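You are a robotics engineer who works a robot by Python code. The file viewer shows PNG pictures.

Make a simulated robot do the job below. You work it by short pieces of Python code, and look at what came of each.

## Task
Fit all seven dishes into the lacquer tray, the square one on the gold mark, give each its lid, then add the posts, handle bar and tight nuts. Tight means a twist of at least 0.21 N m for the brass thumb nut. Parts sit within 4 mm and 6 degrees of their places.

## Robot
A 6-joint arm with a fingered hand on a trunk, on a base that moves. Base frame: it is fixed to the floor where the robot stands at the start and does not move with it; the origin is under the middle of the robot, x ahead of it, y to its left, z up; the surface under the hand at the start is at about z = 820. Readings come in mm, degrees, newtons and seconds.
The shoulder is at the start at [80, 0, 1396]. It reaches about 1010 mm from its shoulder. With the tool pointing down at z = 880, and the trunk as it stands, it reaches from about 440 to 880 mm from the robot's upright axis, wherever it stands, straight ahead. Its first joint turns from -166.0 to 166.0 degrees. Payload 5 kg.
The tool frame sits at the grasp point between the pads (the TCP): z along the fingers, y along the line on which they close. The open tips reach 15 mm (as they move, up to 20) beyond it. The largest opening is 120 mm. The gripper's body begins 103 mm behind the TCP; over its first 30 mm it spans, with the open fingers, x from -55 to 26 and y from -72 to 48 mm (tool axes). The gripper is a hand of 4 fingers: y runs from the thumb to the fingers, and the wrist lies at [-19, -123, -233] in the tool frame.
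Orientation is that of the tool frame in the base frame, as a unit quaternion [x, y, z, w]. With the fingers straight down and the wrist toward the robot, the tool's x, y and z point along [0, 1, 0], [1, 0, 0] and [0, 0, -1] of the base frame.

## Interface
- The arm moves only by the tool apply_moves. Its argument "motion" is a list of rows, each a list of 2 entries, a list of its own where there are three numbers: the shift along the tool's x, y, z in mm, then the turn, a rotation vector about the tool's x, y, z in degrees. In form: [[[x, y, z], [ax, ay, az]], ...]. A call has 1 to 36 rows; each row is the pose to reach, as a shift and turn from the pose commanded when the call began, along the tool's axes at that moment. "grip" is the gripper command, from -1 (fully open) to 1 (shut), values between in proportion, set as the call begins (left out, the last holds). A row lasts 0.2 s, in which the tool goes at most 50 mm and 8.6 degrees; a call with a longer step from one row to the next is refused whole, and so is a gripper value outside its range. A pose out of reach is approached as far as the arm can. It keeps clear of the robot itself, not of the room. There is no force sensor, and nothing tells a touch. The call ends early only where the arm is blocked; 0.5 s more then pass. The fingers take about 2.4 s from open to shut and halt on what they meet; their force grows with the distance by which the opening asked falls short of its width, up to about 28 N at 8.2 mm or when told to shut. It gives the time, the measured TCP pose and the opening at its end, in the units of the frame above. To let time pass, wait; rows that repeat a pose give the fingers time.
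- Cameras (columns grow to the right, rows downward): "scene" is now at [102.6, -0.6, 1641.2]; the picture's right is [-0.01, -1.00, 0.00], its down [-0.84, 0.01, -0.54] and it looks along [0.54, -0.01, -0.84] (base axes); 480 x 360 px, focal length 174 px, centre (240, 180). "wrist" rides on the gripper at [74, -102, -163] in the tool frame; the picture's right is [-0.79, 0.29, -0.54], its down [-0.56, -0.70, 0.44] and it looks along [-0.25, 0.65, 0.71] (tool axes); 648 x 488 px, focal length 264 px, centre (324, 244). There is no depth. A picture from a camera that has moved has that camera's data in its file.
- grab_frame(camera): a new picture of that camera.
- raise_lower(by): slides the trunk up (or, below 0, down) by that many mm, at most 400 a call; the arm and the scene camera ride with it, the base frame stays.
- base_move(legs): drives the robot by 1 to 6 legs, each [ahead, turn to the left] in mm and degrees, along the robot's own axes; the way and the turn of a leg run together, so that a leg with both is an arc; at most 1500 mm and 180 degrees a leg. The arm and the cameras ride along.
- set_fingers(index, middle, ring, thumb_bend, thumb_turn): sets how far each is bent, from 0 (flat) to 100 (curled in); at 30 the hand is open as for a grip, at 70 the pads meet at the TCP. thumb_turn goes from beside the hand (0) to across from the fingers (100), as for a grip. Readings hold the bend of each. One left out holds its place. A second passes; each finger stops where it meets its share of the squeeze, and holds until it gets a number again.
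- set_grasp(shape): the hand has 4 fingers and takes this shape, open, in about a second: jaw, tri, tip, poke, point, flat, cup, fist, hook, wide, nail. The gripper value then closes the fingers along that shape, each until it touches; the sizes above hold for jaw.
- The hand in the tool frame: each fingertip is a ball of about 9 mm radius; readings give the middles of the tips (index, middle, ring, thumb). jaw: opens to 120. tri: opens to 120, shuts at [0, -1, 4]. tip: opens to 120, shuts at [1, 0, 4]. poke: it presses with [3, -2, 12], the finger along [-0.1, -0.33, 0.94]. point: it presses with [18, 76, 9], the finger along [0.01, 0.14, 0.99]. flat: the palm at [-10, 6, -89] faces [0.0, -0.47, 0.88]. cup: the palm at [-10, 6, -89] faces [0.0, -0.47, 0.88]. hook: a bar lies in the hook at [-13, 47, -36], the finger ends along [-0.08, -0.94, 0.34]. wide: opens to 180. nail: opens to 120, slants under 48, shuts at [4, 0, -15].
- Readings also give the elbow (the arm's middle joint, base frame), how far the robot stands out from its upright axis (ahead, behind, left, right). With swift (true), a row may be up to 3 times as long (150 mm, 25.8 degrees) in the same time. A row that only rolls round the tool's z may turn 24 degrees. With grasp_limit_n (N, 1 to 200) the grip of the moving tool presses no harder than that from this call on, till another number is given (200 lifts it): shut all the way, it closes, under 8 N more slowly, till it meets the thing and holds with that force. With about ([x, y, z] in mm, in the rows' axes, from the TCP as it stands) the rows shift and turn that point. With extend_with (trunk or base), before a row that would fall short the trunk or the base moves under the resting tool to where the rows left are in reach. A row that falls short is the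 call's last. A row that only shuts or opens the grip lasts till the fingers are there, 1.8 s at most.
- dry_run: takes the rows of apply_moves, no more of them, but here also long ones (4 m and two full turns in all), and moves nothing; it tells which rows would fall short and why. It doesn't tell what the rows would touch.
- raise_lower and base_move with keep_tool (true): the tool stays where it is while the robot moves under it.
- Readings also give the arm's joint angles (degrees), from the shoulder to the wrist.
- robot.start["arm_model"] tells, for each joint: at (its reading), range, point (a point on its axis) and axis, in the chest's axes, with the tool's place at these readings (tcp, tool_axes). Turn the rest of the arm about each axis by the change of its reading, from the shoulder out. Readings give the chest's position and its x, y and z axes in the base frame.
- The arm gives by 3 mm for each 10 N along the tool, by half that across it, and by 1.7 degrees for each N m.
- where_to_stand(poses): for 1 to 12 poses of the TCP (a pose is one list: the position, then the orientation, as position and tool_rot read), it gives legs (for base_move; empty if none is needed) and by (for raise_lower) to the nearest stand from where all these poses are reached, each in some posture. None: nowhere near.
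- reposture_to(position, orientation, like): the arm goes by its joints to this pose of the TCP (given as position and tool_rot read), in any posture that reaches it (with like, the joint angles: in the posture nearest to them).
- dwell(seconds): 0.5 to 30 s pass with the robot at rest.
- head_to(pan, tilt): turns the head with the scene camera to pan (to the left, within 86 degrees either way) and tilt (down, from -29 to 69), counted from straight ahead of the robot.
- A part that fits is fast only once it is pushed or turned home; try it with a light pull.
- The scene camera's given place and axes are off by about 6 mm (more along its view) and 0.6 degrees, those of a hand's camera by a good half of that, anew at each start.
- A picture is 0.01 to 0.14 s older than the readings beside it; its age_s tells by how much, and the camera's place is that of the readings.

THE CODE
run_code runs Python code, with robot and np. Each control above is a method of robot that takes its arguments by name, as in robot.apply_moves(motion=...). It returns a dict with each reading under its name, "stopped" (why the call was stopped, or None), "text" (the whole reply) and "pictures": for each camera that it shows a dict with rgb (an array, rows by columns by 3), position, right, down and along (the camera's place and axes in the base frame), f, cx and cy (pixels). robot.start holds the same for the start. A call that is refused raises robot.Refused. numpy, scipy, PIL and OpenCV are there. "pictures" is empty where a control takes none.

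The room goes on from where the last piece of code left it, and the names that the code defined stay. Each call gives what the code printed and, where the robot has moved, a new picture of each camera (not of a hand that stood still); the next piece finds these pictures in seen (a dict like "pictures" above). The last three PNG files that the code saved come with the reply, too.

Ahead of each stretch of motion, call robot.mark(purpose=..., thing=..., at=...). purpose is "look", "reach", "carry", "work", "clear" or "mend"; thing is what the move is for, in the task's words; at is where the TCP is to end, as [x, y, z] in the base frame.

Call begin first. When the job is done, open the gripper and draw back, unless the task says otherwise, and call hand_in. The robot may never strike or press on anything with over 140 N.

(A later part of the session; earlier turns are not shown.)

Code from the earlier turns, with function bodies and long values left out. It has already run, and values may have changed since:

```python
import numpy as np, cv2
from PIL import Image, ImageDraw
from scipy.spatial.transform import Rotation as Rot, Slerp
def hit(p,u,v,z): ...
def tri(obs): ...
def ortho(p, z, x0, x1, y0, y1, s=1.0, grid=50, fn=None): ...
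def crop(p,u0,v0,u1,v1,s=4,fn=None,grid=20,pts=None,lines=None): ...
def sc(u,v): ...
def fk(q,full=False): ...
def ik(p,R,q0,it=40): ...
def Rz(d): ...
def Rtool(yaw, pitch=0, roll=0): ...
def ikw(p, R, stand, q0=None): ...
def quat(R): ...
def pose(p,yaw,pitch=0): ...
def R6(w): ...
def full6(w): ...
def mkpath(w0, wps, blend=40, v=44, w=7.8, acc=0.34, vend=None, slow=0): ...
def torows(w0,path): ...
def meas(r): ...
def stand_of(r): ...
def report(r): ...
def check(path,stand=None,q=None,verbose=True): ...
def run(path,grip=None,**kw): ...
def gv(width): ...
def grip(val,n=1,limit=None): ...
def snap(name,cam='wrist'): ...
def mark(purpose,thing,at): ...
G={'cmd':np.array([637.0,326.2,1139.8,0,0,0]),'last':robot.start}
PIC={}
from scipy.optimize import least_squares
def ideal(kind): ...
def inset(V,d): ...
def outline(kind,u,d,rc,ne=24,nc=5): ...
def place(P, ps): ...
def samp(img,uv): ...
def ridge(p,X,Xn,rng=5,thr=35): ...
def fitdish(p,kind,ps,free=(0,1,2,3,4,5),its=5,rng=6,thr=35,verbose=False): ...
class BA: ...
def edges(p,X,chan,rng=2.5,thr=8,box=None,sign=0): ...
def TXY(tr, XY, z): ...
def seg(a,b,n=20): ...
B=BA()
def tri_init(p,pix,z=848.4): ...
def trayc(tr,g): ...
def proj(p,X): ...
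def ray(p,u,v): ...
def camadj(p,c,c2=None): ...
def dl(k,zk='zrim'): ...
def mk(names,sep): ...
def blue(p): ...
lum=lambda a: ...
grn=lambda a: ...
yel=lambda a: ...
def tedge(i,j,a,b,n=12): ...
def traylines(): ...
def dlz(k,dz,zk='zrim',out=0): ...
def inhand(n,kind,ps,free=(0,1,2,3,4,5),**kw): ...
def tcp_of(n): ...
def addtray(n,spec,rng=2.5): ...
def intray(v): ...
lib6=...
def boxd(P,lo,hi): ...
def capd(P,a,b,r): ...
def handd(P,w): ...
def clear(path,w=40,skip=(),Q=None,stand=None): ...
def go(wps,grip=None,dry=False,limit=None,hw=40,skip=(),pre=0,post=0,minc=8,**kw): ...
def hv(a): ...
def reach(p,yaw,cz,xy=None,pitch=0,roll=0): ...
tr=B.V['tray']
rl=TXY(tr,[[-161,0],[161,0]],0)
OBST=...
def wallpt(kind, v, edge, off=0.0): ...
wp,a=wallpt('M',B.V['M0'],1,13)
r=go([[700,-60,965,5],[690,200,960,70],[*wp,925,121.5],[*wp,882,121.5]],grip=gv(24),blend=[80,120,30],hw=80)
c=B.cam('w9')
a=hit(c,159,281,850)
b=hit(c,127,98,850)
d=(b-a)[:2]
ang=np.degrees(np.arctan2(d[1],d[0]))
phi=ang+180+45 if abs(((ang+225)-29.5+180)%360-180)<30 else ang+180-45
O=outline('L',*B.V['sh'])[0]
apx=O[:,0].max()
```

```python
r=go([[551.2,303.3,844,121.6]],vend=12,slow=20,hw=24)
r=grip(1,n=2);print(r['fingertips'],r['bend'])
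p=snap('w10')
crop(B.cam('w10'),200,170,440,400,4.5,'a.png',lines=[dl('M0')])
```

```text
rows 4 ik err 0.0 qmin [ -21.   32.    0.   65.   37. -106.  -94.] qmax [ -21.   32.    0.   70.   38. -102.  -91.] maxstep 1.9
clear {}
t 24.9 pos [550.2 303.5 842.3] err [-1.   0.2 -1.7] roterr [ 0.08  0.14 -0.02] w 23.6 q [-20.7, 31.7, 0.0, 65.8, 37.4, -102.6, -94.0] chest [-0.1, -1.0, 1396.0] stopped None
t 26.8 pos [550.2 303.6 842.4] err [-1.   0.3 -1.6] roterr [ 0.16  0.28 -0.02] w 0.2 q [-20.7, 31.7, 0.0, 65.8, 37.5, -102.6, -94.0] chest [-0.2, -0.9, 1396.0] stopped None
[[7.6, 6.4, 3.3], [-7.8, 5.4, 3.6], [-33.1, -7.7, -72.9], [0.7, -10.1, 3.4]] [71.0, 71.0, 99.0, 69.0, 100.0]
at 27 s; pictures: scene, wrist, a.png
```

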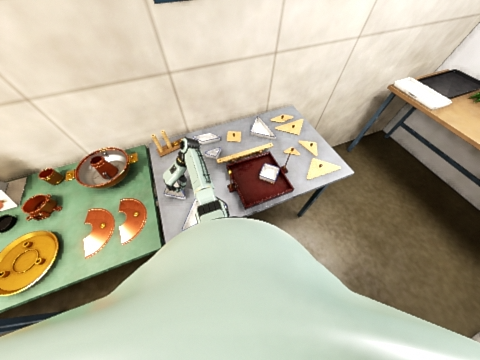

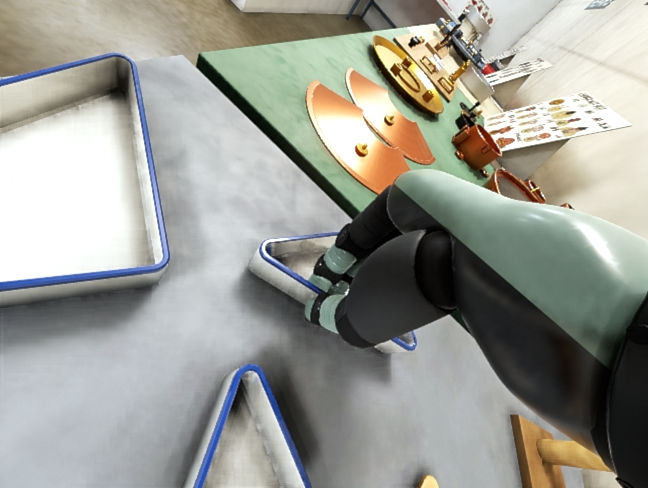

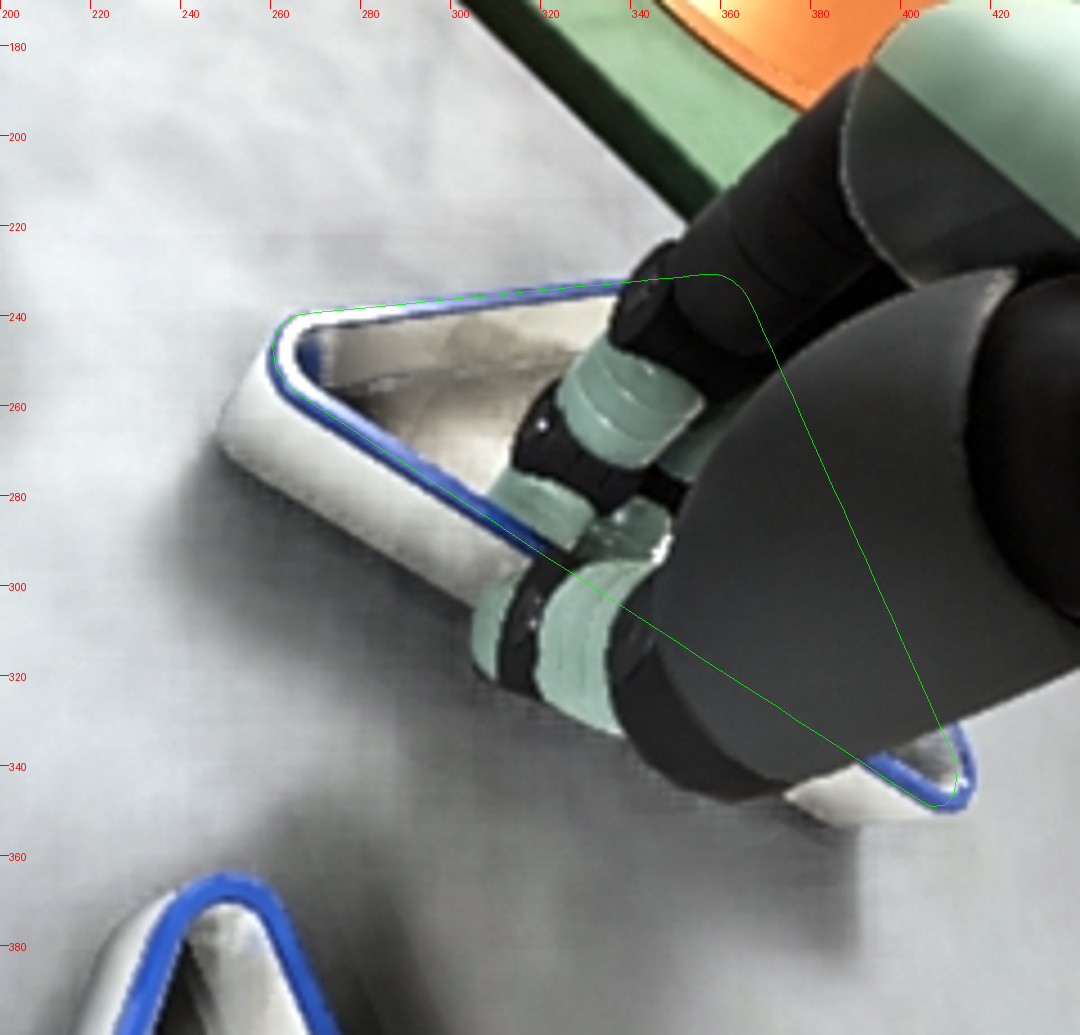

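```python
U=66.0
CELL={'Q':(1,0,-45),'M':(4/3,4/3,-45),'s1':(5/3,-1,90),'s2':(0,2/3,180),'P':(-0.5,1.5,0),'Ln':(0,-4/3,0),'Ll':(-4/3,0,-90)}
def cellpose(k):
    X,Y,a=CELL[k];tr=B.V['tray'];return np.r_[TXY(tr,[X*U,Y*U],0)[0,:2],tr[2]+a]
def tcp_for(target,dish,tcp):
    # tcp=(x,y,yaw) while the dish is at dish=(x,y,yaw) -> tcp that puts it at target
    da=(target[2]-dish[2]+180)%360-180
    off=Rz(da)[:2,:2]@(np.array(tcp[:2])-dish[:2]);return np.r_[target[:2]+off,tcp[2]+da]
_hd=handd
HELD=[None]
def handd(P,w):
    D=_hd(P,w)
    if HELD[0] is not None:
        H=HELD[0];D['held']=np.linalg.norm(P[:,None]-H[None],axis=2).min()
    return D
def hold(kind,v,z,cmd,h=(-30,0)):
    O=outline(kind,*B.V['sh'],ne=12,nc=3)[0]
    X=np.concatenate([place(O,[v[0],v[1],z+dz,v[2]]) for dz in np.linspace(*h,4)]);HELD[0]=(X-cmd[:3])@R6(cmd)
c=G['cmd'].copy();hold('M',B.V['M0'],850,c)
t=tcp_for(cellpose('M'),B.V['M0'],c[[0,1,3]]);print(t)
mark('carry','medium triangle dish',[t[0],t[1],857])
r=go([[c[0],c[1],915,c[3]],[700,190,940,55],[t[0],t[1]+10,940,t[2]],[t[0],t[1],905,t[2]]],blend=[40,120,30],hw=5)
print(r['fingertips'],r['bend'])
p=snap('w11')
crop(B.cam('w11'),0,0,648,488,2,'a.png',grid=50,lines=traylines())
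```

```text
[ 712.13332304 -139.77004666  -23.44644683]
rows 24 ik err 0.0 qmin [ -21.   23.    0.   67.   -7. -110.  -93.] qmax [ 12.  33.   0.  97.  39. -77.  11.] maxstep 5.4
clear {'rodL': (76, 'palm', 16), 'rodR': (36, 'held', 23)}
t 32.1 pos [ 711.2 -142.1  904.7] err [-0.9 -2.3 -0.3] roterr [ 0.16 -0.03 -0.06] w 0.2 q [12.2, 23.1, 0.0, 90.6, -6.9, -77.4, 10.6] chest [-0.0, -1.4, 1396.0] stopped None
[[10.8, 6.8, 5.1], [-9.1, 6.6, 4.1], [-32.9, -4.4, -78.8], [1.1, -9.3, 3.0]] [70.0, 70.0, 100.0, 69.0, 100.0]
at 32 s; pictures: scene, wrist, a.png
```

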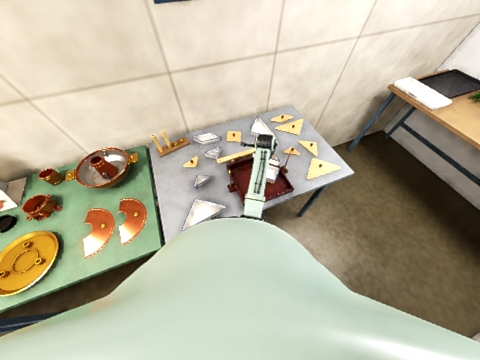

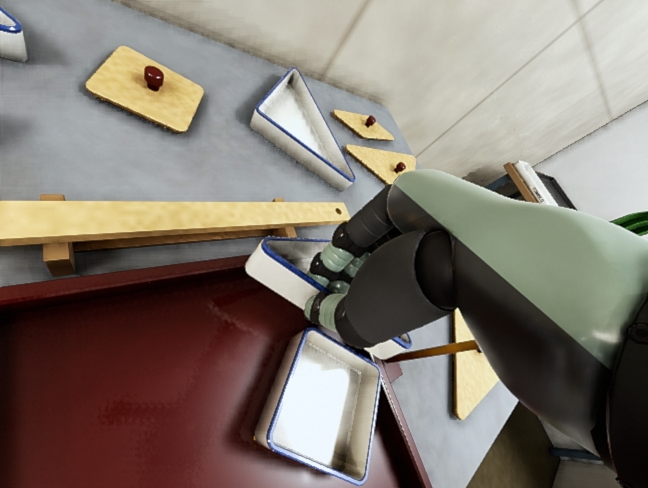

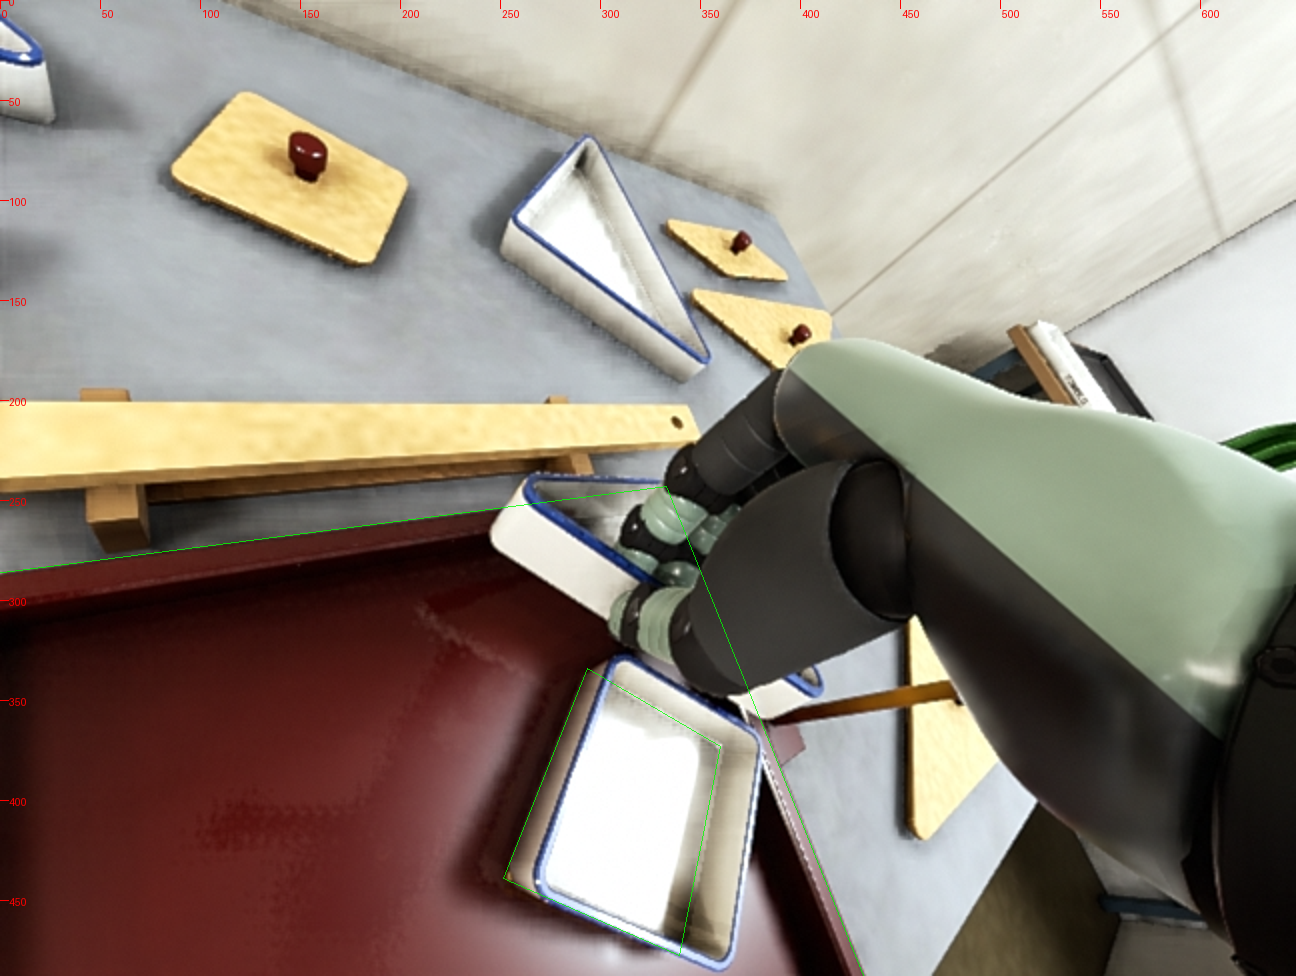

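```python
def Rof(ps): return Rot.from_rotvec([ps[4],ps[5],0],degrees=True).as_matrix()@Rz(ps[3])
def pinchpt(n):
    p,R=tcp_of(n);f=np.array(PIC[n]['read']['fingertips']);m=(f[3]+(f[0]+f[1])/2)/2 if PIC[n]['read']['shape']!='tip' else (f[3]+f[0])/2
    return p+R@m
def fithand(n,kind,edge,ps0,loc0,its=6,sdl=(1.5,0.7,2.0)):
    # loc0: pinch point in the dish's own frame at the grasp
    p=B.cam(n);u,d,rc=B.V['sh'];O=outline(kind,u,d,rc)[0];V,N=inset(ideal(kind)*u,d+1.2);nn=np.r_[N[edge],0];tt=np.array([nn[1],-nn[0],0])
    ps=np.array(list(ps0)+[0]*(6-len(ps0)),float);m=pinchpt(n)
    for it in range(its):
        o=ridge(p,place(O,ps),None,rng=7 if it<3 else 2.5,thr=25)
        def res(q):
            l=Rof(q).T@(m-q[:3])
            return np.r_[((proj(p,place(O[o[0]],q))-o[1])*o[2]).sum(1)/0.9,(l-loc0)@tt/sdl[0],(l@nn-V[edge]@N[edge])/sdl[1],(l[2]-loc0[2])/sdl[2]]
        f=least_squares(res,ps,loss='soft_l1');ps=f.x
    sd=np.sqrt(np.diag(np.linalg.inv(f.jac.T@f.jac)));l=Rof(ps).T@(m-ps[:3])
    pt,Rt=tcp_of(n)
    print('dish',ps.round(1).tolist(),'sd',sd.round(1).tolist(),'n',len(o[0]),'rms',(np.std(f.fun[:-3])*.9).round(2),'pinch moved',(l-loc0).round(1),'tilt in tool',(Rt.T@np.r_[ps[4:],0]).round(1))
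    return ps
def dl6(kind,ps,dz=0):
    O=outline(kind,*B.V['sh'])[0];X=place(np.c_[O,np.full(len(O),dz)],ps);return np.r_[X,X[:1]]
for it in range(3):
    for k in('L1','s1'): B.adddish('w10',k,k[0],rng=3,thr=25,sd=1.5)
    addtray('w11',[(0,1,.15,.5),(1,2,.55,.8)])
    B.adddish('w11','L2','L',rng=2.5,thr=25,sd=1.5);B.adddish('w11','Q1','Q','ztr',rng=3,thr=25,sd=1.5)
    B.solve()
B.show('cal_wrist','sh','zrim','ztr','Q1','tray','tg','n_w11');print(intray(B.V['Q1']),tcp_of('w11')[0],tcp_of('w10')[0])
v=B.V['M0'];ps=np.array([v[0],v[1],B.V['zrim'][0],v[2],0,0]);loc=Rof(ps).T@(pinchpt('w10')-ps[:3]);print(loc)
ps=fithand('w10','M',1,ps,loc);loc=Rof(ps).T@(pinchpt('w10')-ps[:3])
def carry_guess(ps,n0,n1):
    p0,R0=tcp_of(n0);p1,R1=tcp_of(n1);D=R1@R0.T;R=D@Rof(ps);z=R[:,2];ax=np.cross([0,0,1],z);tv=ax/max(np.linalg.norm(ax),1e-9)*np.degrees(np.arccos(min(1,z[2])))
    Ry=Rot.from_rotvec(tv,degrees=True).as_matrix().T@R
    return np.r_[p1+D@(ps[:3]-p0),np.degrees(np.arctan2(Ry[1,0],Ry[0,0])),tv[:2]]
ps1=fithand('w11','M',1,carry_guess(ps,'w10','w11'),loc)
crop(B.cam('w11'),220,200,440,400,5,'a.png',lines=[dl6('M',ps1),dl6('M',ps1,-29)])
```

```text
cal_wrist [-1.69, 0.28, -1.59, -0.16, 0.08, -0.41, -0.0, -0.0] +- [1.3, 1.11, 1.6, 0.11, 0.12, 0.12, 0.0, 0.0]
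sh [65.41, 2.23, 7.92] +- [0.73, 0.43, 0.17]
zrim [849.84] +- [2.36]
ztr [863.47] +- [2.4]
Q1 [642.47, -173.63, -22.83] +- [0.76, 0.78, 0.33]
tray [617.59, -112.52, 21.67] +- [0.65, 0.83, 0.17]
tg [138.67, 855.72, 833.06, 66.36, 60.28] +- [0.52, 2.33, 2.61, 0.9, 0.52]
n_w11 [0.1, 0.27, 0.19, 0.04, -0.1, 0.04] +- [0.53, 0.48, 0.53, 0.1, 0.1, 0.09]
[ 65.98283303   0.55962081 -44.4974657 ] [ 711.3694149  -141.52368159  904.58163254] [549.78448354 303.67129163 843.88571627]
[-28.39611555  14.26479123  -9.38201235]
dish [547.5, 332.7, 850.3, 122.1, -0.8, -1.9] sd [0.3, 0.6, 0.7, 0.5, 1.0, 0.6] n 34 rms 0.21 pinch moved [ 0.8 -0.3 -1. ] tilt in tool [ 1.7 -1.2 -0. ]
dish [731.6, -165.5, 902.9, -22.9, 7.8, 14.3] sd [0.4, 0.5, 0.6, 0.5, 0.6, 0.6] n 39 rms 0.27 pinch moved [ 0.1  1.  -0.3] tilt in tool [16.2  1.5  0. ]
at 32 s; pictures: a.png
```

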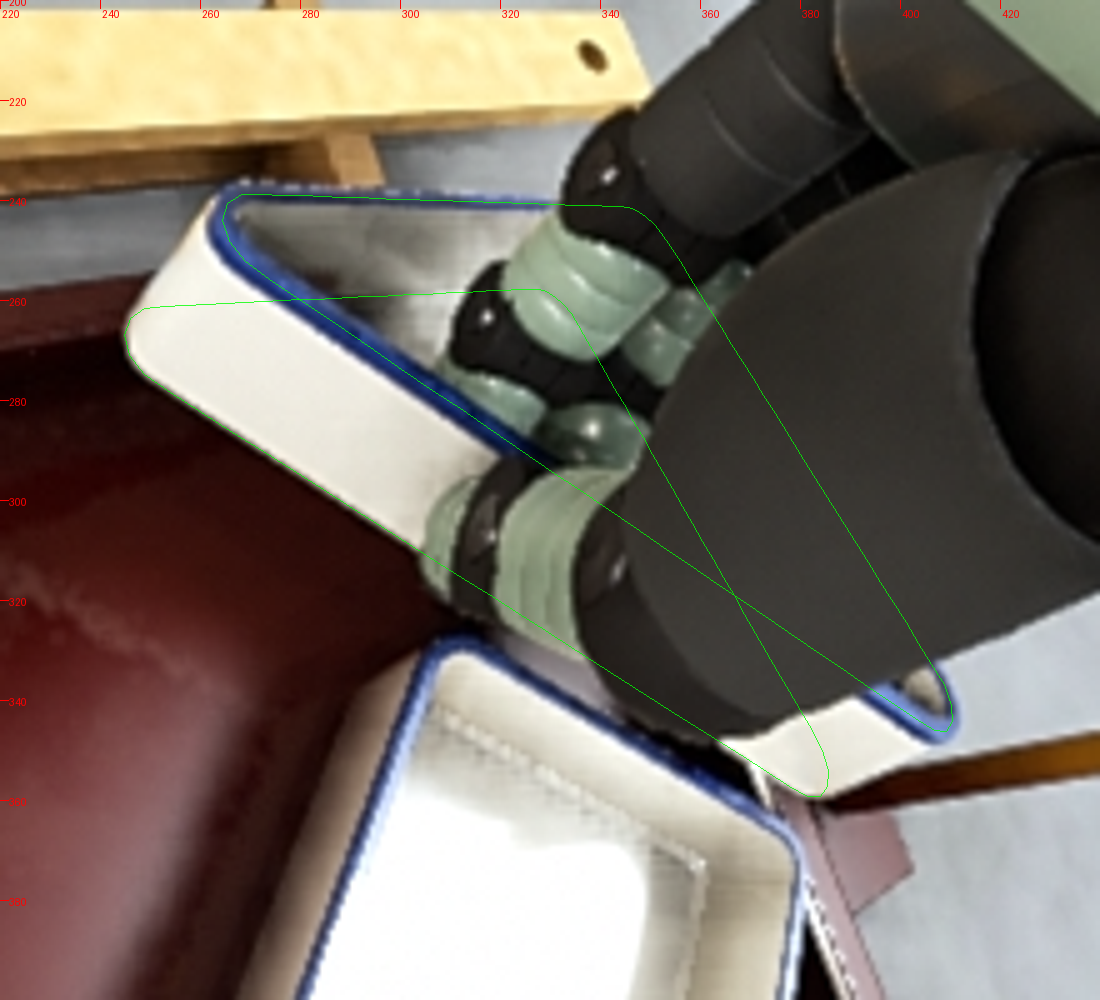

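```python
def ypr(R,yaw_near=0):
    f=least_squares(lambda a:Rot.from_matrix(Rtool(*a)@R.T).as_rotvec(),[yaw_near,0,0]);return f.x
def cmd_for(ps,target,cmd=None):
    # rigid move taking the held thing from ps to target, applied to the commanded pose
    cmd=G['cmd'] if cmd is None else cmd
    target=np.array(list(target)+[0]*(6-len(target)),float)
    D=Rof(target)@Rof(ps).T;p=target[:3]+D@(cmd[:3]-ps[:3]);da=(target[3]-ps[3]+180)%360-180
    return np.r_[p,ypr(D@R6(cmd),cmd[3]+da)]
def hold6(kind,ps,cmd=None):
    cmd=G['cmd'] if cmd is None else cmd
    O=outline(kind,*B.V['sh'],ne=12,nc=3)[0]
    X=np.concatenate([place(np.c_[O,np.full(len(O),dz)],ps) for dz in(0,-10,-20,-30)]);HELD[0]=(X-cmd[:3])@R6(cmd)
hold6('M',ps1)
cp=cellpose('M');t=cmd_for(ps1,[cp[0],cp[1],899,cp[2]]);print(t)
r=go([t],hw=5)
p=snap('w12')
for it in range(3):
    addtray('w12',[(0,1,.15,.5),(1,2,.6,.8)])
    B.adddish('w12','L2','L',rng=2.5,thr=25,sd=1.5);B.adddish('w12','Q1','Q','ztr',rng=3,thr=25,sd=1.5)
    B.solve()
B.show('cal_wrist','sh','zrim','ztr','Q1','tray','tg','n_w12');B.rms('w12')
ps2=fithand('w12','M',1,carry_guess(ps1,'w11','w12'),loc);print(intray(ps2[[0,1,3]]),r['fingertips'])
crop(B.cam('w12'),200,200,450,488,4,'a.png',lines=[dl6('M',ps2),dl6('M',ps2,-29),dl('Q1','ztr')])
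```

```text
[ 713.07427042 -136.25416414  892.70947744  -23.64513928   16.23654699
   -1.53680701]
rows 5 ik err 0.0 qmin [  9.  13.   0.  91. -15. -75.  11.] qmax [ 12.  22.   0.  96.  -8. -58.  16.] maxstep 6.7
clear {'rodL': (30, 'cam', 4), 'rodR': (33, 'held', 0)}
t 33.6 pos [ 713.  -135.9  889.8] err [-0.1  0.4 -2.9] roterr [ 0.14  0.11 -0.03] w 0.2 q [9.3, 13.2, 0.0, 95.5, -15.0, -57.6, 16.1] chest [-0.0, -1.2, 1396.0] stopped None
cal_wrist [-1.75, 0.48, -1.16, -0.15, 0.02, -0.42, -0.0, -0.0] +- [1.1, 1.0, 1.33, 0.11, 0.11, 0.11, 0.0, 0.0]
sh [65.47, 2.24, 7.94] +- [0.71, 0.42, 0.17]
zrim [849.19] +- [1.95]
ztr [863.42] +- [1.92]
Q1 [642.56, -173.16, -22.96] +- [0.71, 0.74, 0.28]
tray [617.81, -112.36, 21.67] +- [0.63, 0.78, 0.16]
tg [138.77, 854.95, 832.19, 66.51, 60.34] +- [0.5, 1.95, 2.29, 0.89, 0.52]
n_w12 [0.85, 0.46, 0.25, -0.01, -0.05, -0.08] +- [0.5, 0.47, 0.52, 0.09, 0.1, 0.09]
{'w12:e01_0.15': (9, 0.2), 'w12:e12_0.6': (6, 0.19), 'w12:L2': (44, 0.18), 'w12:Q1': (89, 0.33)}
dish [731.9, -158.4, 896.5, -25.1, 1.7, 1.0] sd [0.5, 0.5, 0.5, 0.6, 0.6, 0.6] n 39 rms 0.39 pinch moved [0.2 0.7 0.1] tilt in tool [1.6 1.2 0.3]
[ 84.97044147  89.06048079 -46.74934107] [[12.8, 6.8, 5.5], [-8.2, 5.7, 3.8], [-32.9, -4.4, -78.8], [2.8, -10.2, 2.4]]
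at 34 s; pictures: scene, wrist, a.png
```

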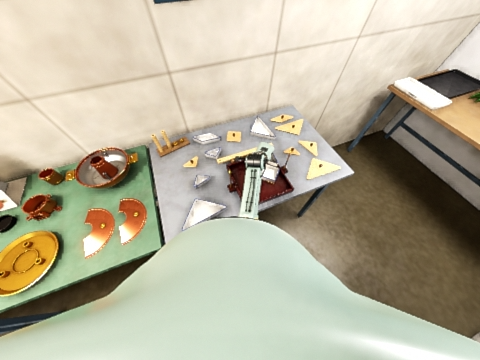

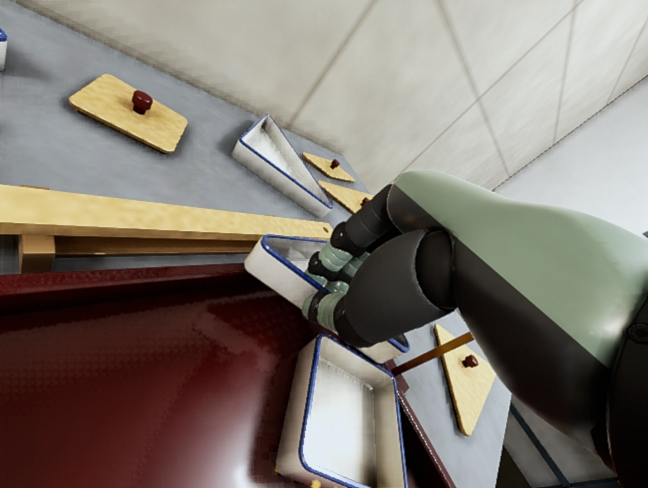

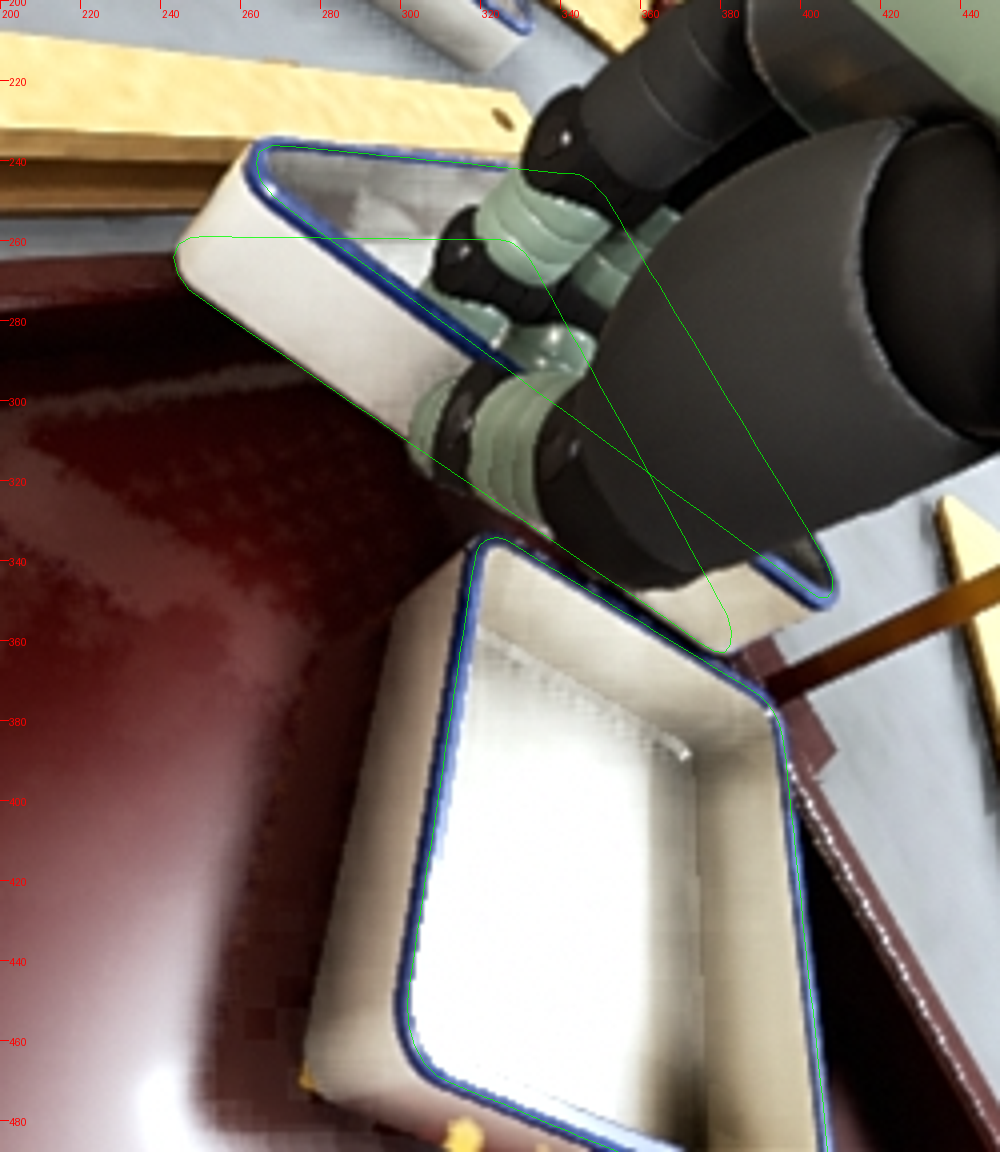

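```python
cp=cellpose('M');hold6('M',ps2)
t1=cmd_for(ps2,[cp[0],cp[1],896,cp[2]]);t2=cmd_for(ps2,[cp[0],cp[1],863.2,cp[2]]);print(t1,t2)
r=go([t1,t2],hw=5,blend=3,vend=7,slow=40)
p=snap('w13')
def upd(n,tray=(),dishes=(),its=3):
    for it in range(its):
        addtray(n,tray)
        for k in dishes: B.adddish(n,k,k[0],'ztr' if k in INTRAY else 'zrim',rng=4 if it==0 else 2.5,thr=25,sd=1.5)
        B.solve(3)
    B.rms(n+':');print('noise',B.V['n_'+n].round(2),'tcp',tcp_of(n)[0].round(1),'cal',B.V['cal_wrist'][:6].round(2),'z',B.V['zrim'].round(1),B.V['ztr'].round(1),'tray',B.V['tray'].round(1))
    for k in dishes:
        if k in INTRAY: print(k,intray(B.V[k]).round(1),'want',(np.array(CELL[INTRAY[k]])*[U,U,1]).round(1))
INTRAY={'Q1':'Q'}
upd('w13',[(0,1,.15,.5),(1,2,.65,.8)],['L2','Q1'])
ps3=fithand('w13','M',1,carry_guess(ps2,'w12','w13'),loc);print(intray(ps3[[0,1,3]]),r['fingertips'])
crop(B.cam('w13'),200,200,450,488,4,'a.png',lines=[dl6('M',ps3),dl6('M',ps3,-29),dl('Q1','ztr')])
```

```text
[ 712.61549493 -140.1773206   891.17942156  -21.52258627   17.81815525
   -2.81114588] [ 712.61549493 -140.1773206   858.37942156  -21.52258627   17.81815525
   -2.81114588]
rows 8 ik err 0.0 qmin [  9.  12.   0.  91. -16. -57.  14.] qmax [ 10.  13.   0.  96. -15. -50.  16.] maxstep 1.2
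clear {'rodL': (16, 'cam', 6), 'rodR': (37, 'held', 7)}
t 35.6 pos [ 710.5 -140.8  866.3] err [-2.1 -0.6  7.9] roterr [ 0.14 -0.7   0.16] w 0.2 q [9.9, 11.6, 0.0, 92.1, -15.2, -50.1, 15.1] chest [-4.2, -1.1, 1396.1] stopped None
{'w13:e01_0.15': (10, 0.54), 'w13:e12_0.65': (5, 0.13), 'w13:L2': (30, 0.23), 'w13:Q1': (72, 0.48)}
noise [ 0.32 -0.55  0.35 -0.01 -0.14 -0.06] tcp [ 711.9 -140.7  866. ] cal [-2.22  0.87 -0.16 -0.18 -0.02 -0.42] z [848.1] [862.4] tray [ 617.9 -112.5   21.7]
Q1 [ 65.3   0.6 -44.6] want [ 66.   0. -45.]
dish [728.7, -163.8, 874.2, -23.0, 3.5, -13.0] sd [0.5, 0.6, 0.5, 0.5, 0.6, 0.9] n 37 rms 0.54 pinch moved [0.3 1.1 0.5] tilt in tool [-10.7   7.6   3. ]
[ 88.52792122  84.05420401 -44.67112324] [[13.6, 6.1, 5.5], [-9.1, 6.6, 3.6], [-32.9, -4.4, -78.8], [2.0, -10.4, 2.9]]
at 36 s; pictures: scene, wrist, a.png
```

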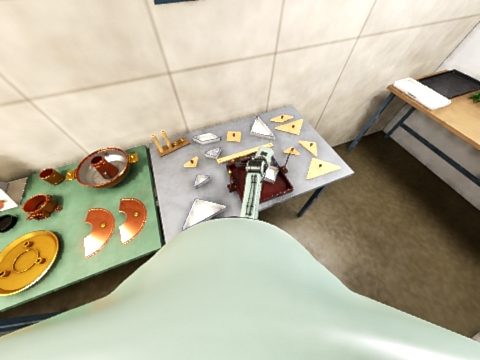

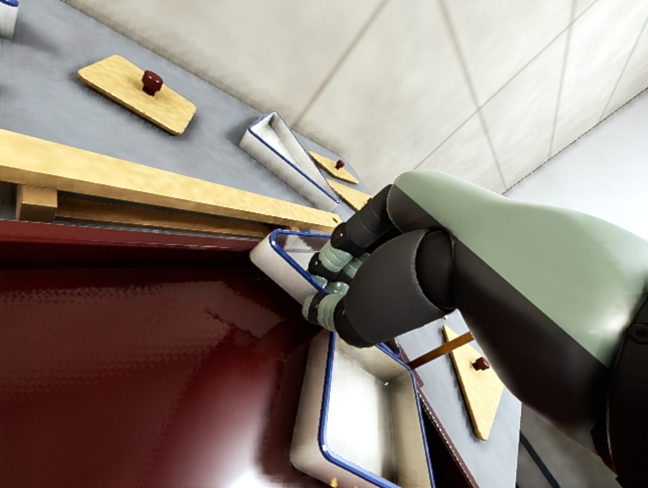

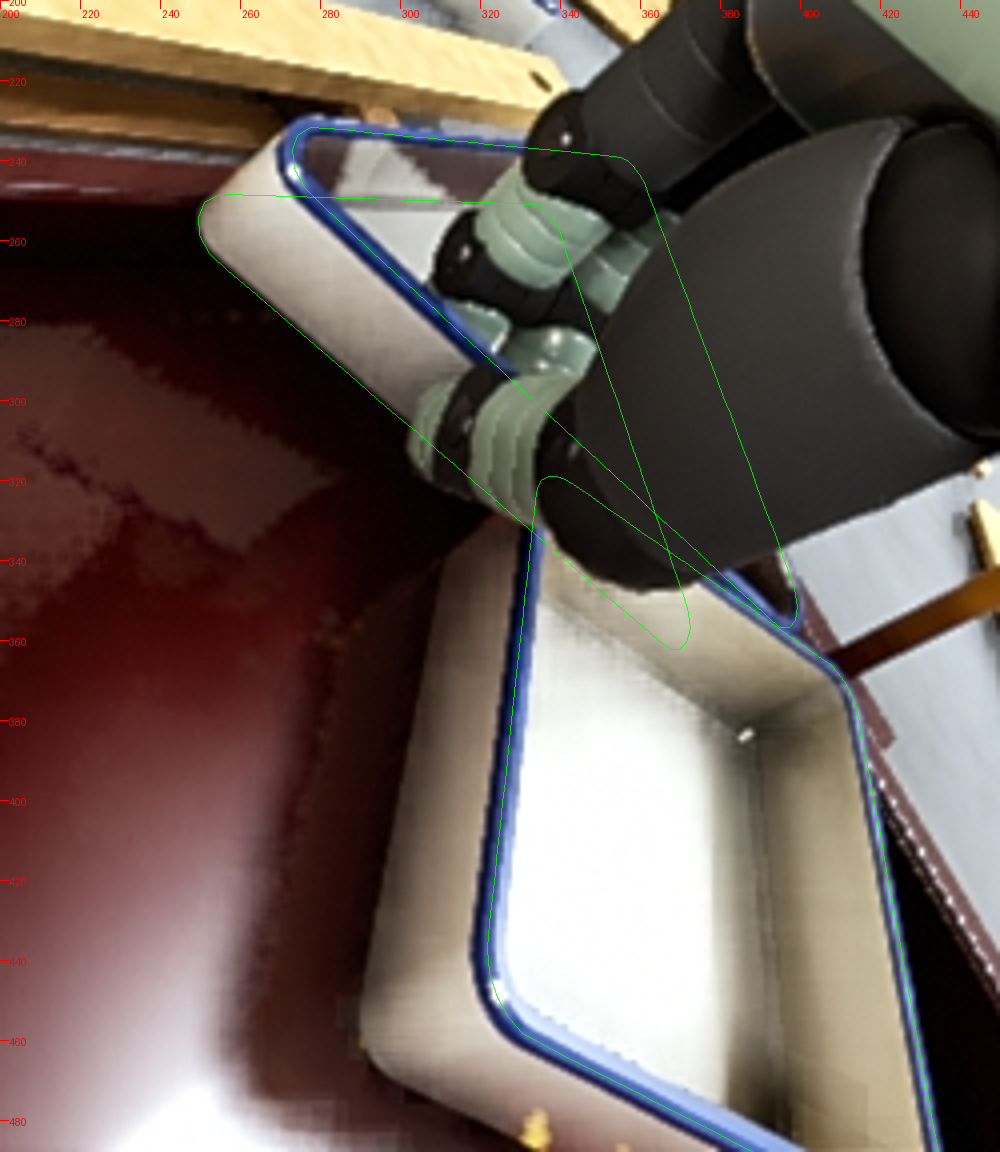

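```python
def totray(X):
    tr=B.V['tray'];d=(np.atleast_2d(X)-[tr[0],tr[1],0])@Rz(tr[2]);return np.c_[-d[:,1],d[:,0],d[:,2]]
for nm,q in(('hover',ps2),('now',ps3)):
    Xb=totray(dl6('M',q,-29));Xt=totray(dl6('M',q,0));print(nm,'bottom maxY',Xb[np.argmax(Xb[:,1])].round(1),'maxX',Xb[np.argmax(Xb[:,0])].round(1),'minz',Xb[np.argmin(Xb[:,2])].round(1),'top',Xt.max(0).round(1))
def sq(h,z): return TXY(B.V['tray'],[[-h,h],[h,h],[h,-h],[-h,-h],[-h,h]],z)
def gam(p,g=0.5): return dict(p,rgb=(255*(p['rgb']/255.)**g).astype(np.uint8))
g=B.V['tg']
crop(gam(B.cam('w5')),270,160,360,230,12,'a.png',grid=10)
crop(gam(B.cam('w5')),380,400,450,488,11,'b.png',grid=10)
crop(gam(B.cam('w13')),120,205,290,290,8,'c.png',grid=10)
```

```text
hover bottom maxY [ 24.4 132.2 869.4] maxX [126.1 122.4 865.9] minz [126.1 122.4 865.9] top [127.1 132.3 898.8]
now bottom maxY [120.4 131.1 856.4] maxX [131.2  31.8 833.1] minz [122.7  22.1 830.6] top [130.4 124.4 884.7]
at 36 s; pictures: a.png, b.png, c.png
```

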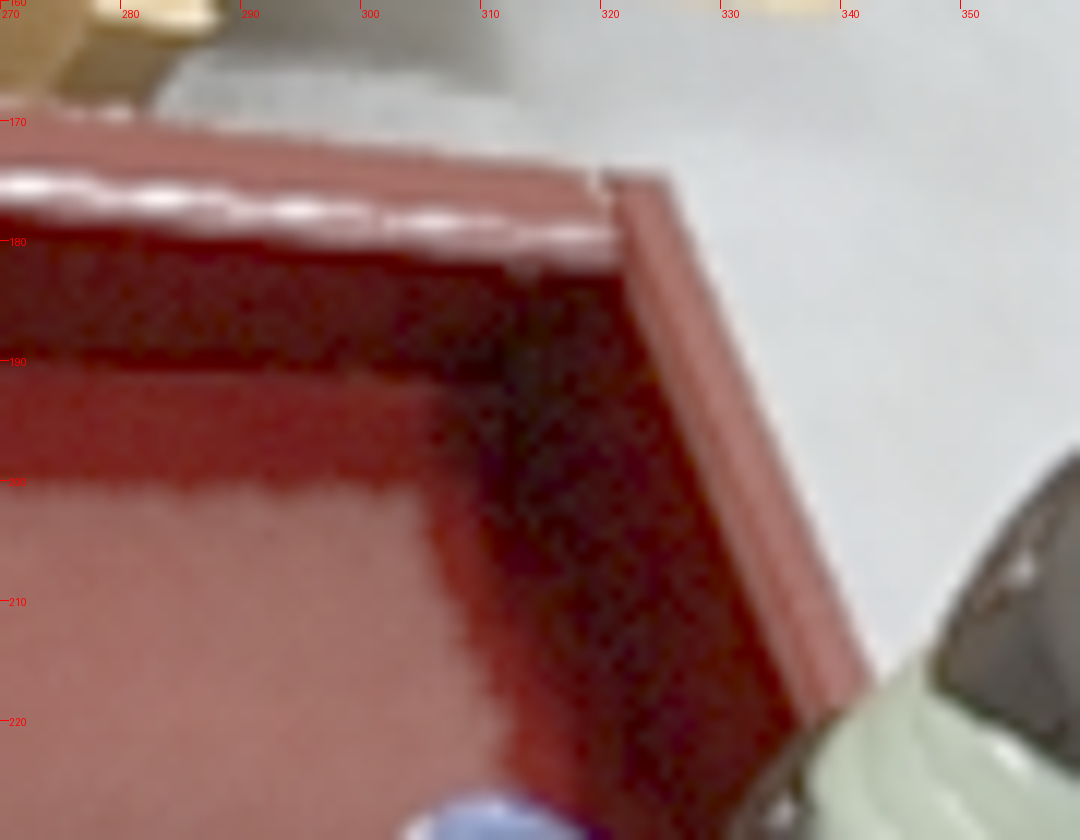

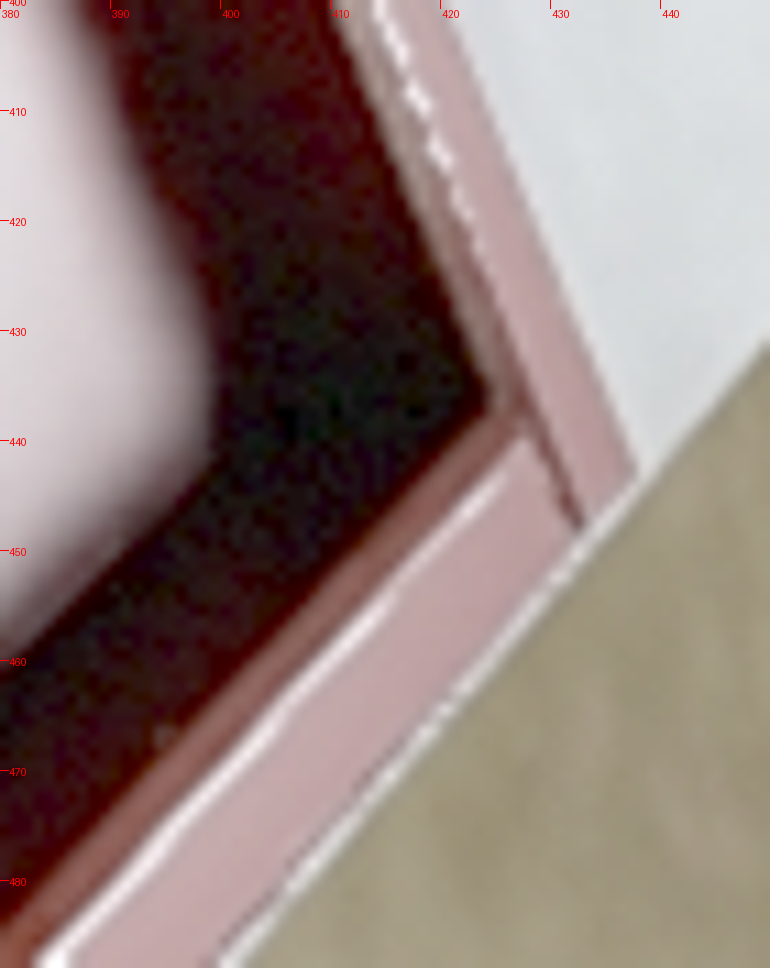

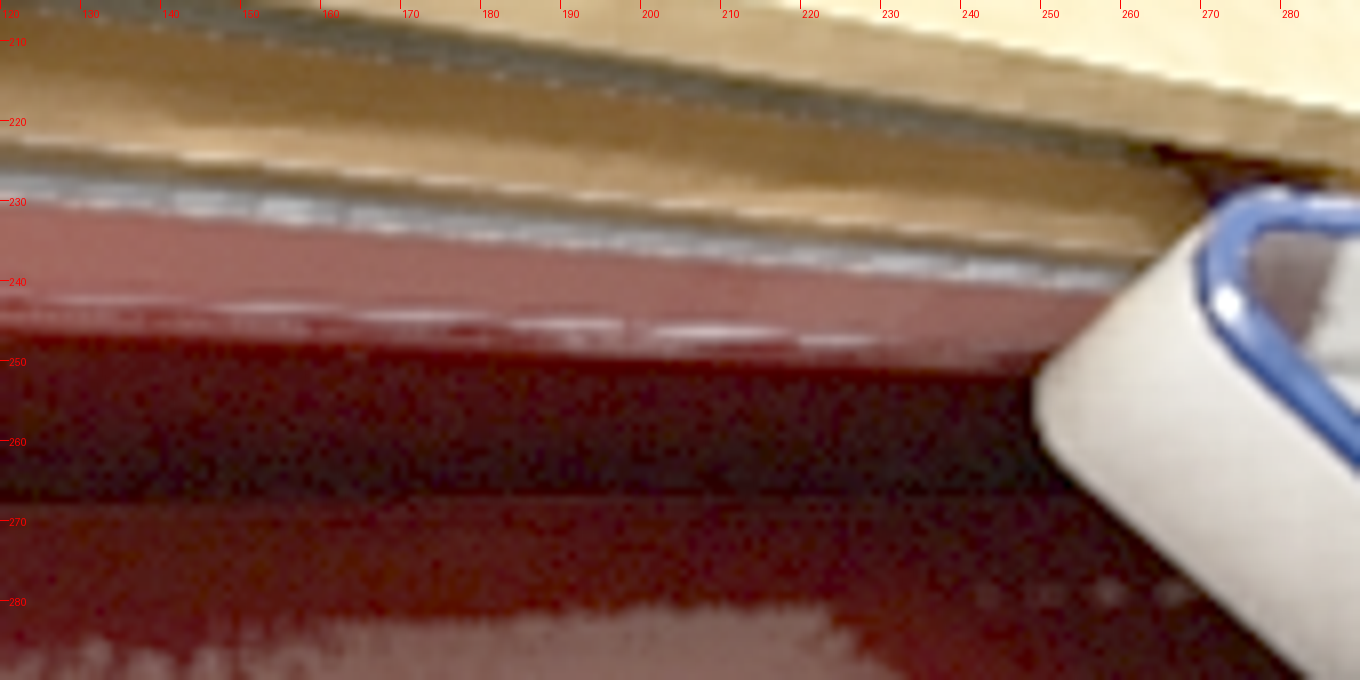

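```python
def walld(n,u,v,z,side):
    X=totray(hit(B.cam(n),u,v,z))[0];return {'far':X[1],'near':-X[1],'right':X[0],'left':-X[0]}[side]
ob=[('w5',271,178.8,'far'),('w5',321,182.5,'far'),('w13',125,247,'far'),('w13',240,251.5,'far'),('w5',424,437,'near'),('w5',381,482,'near'),('w5',424,437,'right'),('w5',410,400,'right'),('w5',322,183,'right'),('w5',336,220,'right'),('w4',397,437.5,'near'),('w4',397,437.5,'right')]
for z in(848,850,852,854): print(z,[round(walld(n,u,v,z,s),1) for n,u,v,s in ob])
ob=[('w5',272,189.8,'far'),('w5',312,191.5,'far'),('w13',125,267.5,'far'),('w13',240,266.8,'far')]
for z in(830,832,834): print(z,[round(walld(n,u,v,z,s),1) for n,u,v,s in ob])
ob=[('w5',272,168.7,'far'),('w5',325.5,174.5,'far'),('w13',125,229.5,'far'),('w13',240,239.8,'far'),('w5',438,443,'near'),('w5',438,443,'right'),('w5',325.5,174.5,'right')]
for z in(853,855,857): print(z,[round(walld(n,u,v,z,s),1) for n,u,v,s in ob])
B.show('tg','sh','ztr','zrim')
```

```text
848 [np.float64(130.3), np.float64(130.6), np.float64(131.6), np.float64(131.9), np.float64(130.3), np.float64(130.1), np.float64(130.9), np.float64(132.2), np.float64(133.6), np.float64(131.9), np.float64(131.8), np.float64(130.9)]
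850 [np.float64(128.7), np.float64(128.9), np.float64(130.0), np.float64(130.3), np.float64(129.2), np.float64(128.9), np.float64(128.8), np.float64(130.1), np.float64(131.5), np.float64(129.8), np.float64(130.7), np.float64(129.1)]
852 [np.float64(127.1), np.float64(127.3), np.float64(128.4), np.float64(128.7), np.float64(128.0), np.float64(127.8), np.float64(126.7), np.float64(128.0), np.float64(129.4), np.float64(127.7), np.float64(129.7), np.float64(127.4)]
854 [np.float64(125.5), np.float64(125.7), np.float64(126.9), np.float64(127.1), np.float64(126.8), np.float64(126.6), np.float64(124.7), np.float64(125.9), np.float64(127.3), np.float64(125.6), np.float64(128.6), np.float64(125.6)]
830 [np.float64(130.5), np.float64(130.8), np.float64(130.7), np.float64(130.4)]
832 [np.float64(129.0), np.float64(129.3), np.float64(129.3), np.float64(129.1)]
834 [np.float64(127.5), np.float64(127.8), np.float64(127.9), np.float64(127.7)]
853 [np.float64(138.8), np.float64(138.5), np.float64(139.7), np.float64(139.1), np.float64(138.5), np.float64(138.7), np.float64(139.1)]
855 [np.float64(137.0), np.float64(136.7), np.float64(137.9), np.float64(137.4), np.float64(137.1), np.float64(136.5), np.float64(136.8)]
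857 [np.float64(135.3), np.float64(135.0), np.float64(136.2), np.float64(135.6), np.float64(135.8), np.float64(134.2), np.float64(134.6)]
tg [138.96, 853.36, 830.6, 66.6, 60.41] +- [0.48, 1.7, 2.08, 0.89, 0.52]
sh [65.36, 2.18, 7.94] +- [0.69, 0.42, 0.16]
ztr [862.41] +- [1.67]
zrim [848.05] +- [1.73]
at 36 s; pictures: none, as the robot has not moved
```

```python
def showridge(n,kind,ps,box,s,fn,rng=3,thr=25):
    p=B.cam(n);O=outline(kind,*B.V['sh'])[0];o=ridge(p,place(O,ps),None,rng=rng,thr=thr)
    I=crop(p,*box,s,None,lines=[dl6(kind,ps)]);d=ImageDraw.Draw(I)
    for u,v in o[1]:
        u=(u-box[0])*s;v=(v-box[1])*s;d.ellipse([u-2,v-2,u+2,v+2],fill=(255,0,0))
    I.save(fn)
showridge('w12','M',ps2,(235,220,425,375),7,'a.png')
v=B.V['Q1'];showridge('w12','Q',[v[0],v[1],B.V['ztr'][0],v[2],0,0],(270,320,430,488),7,'b.png')
```

```text
at 36 s; pictures: a.png, b.png
```

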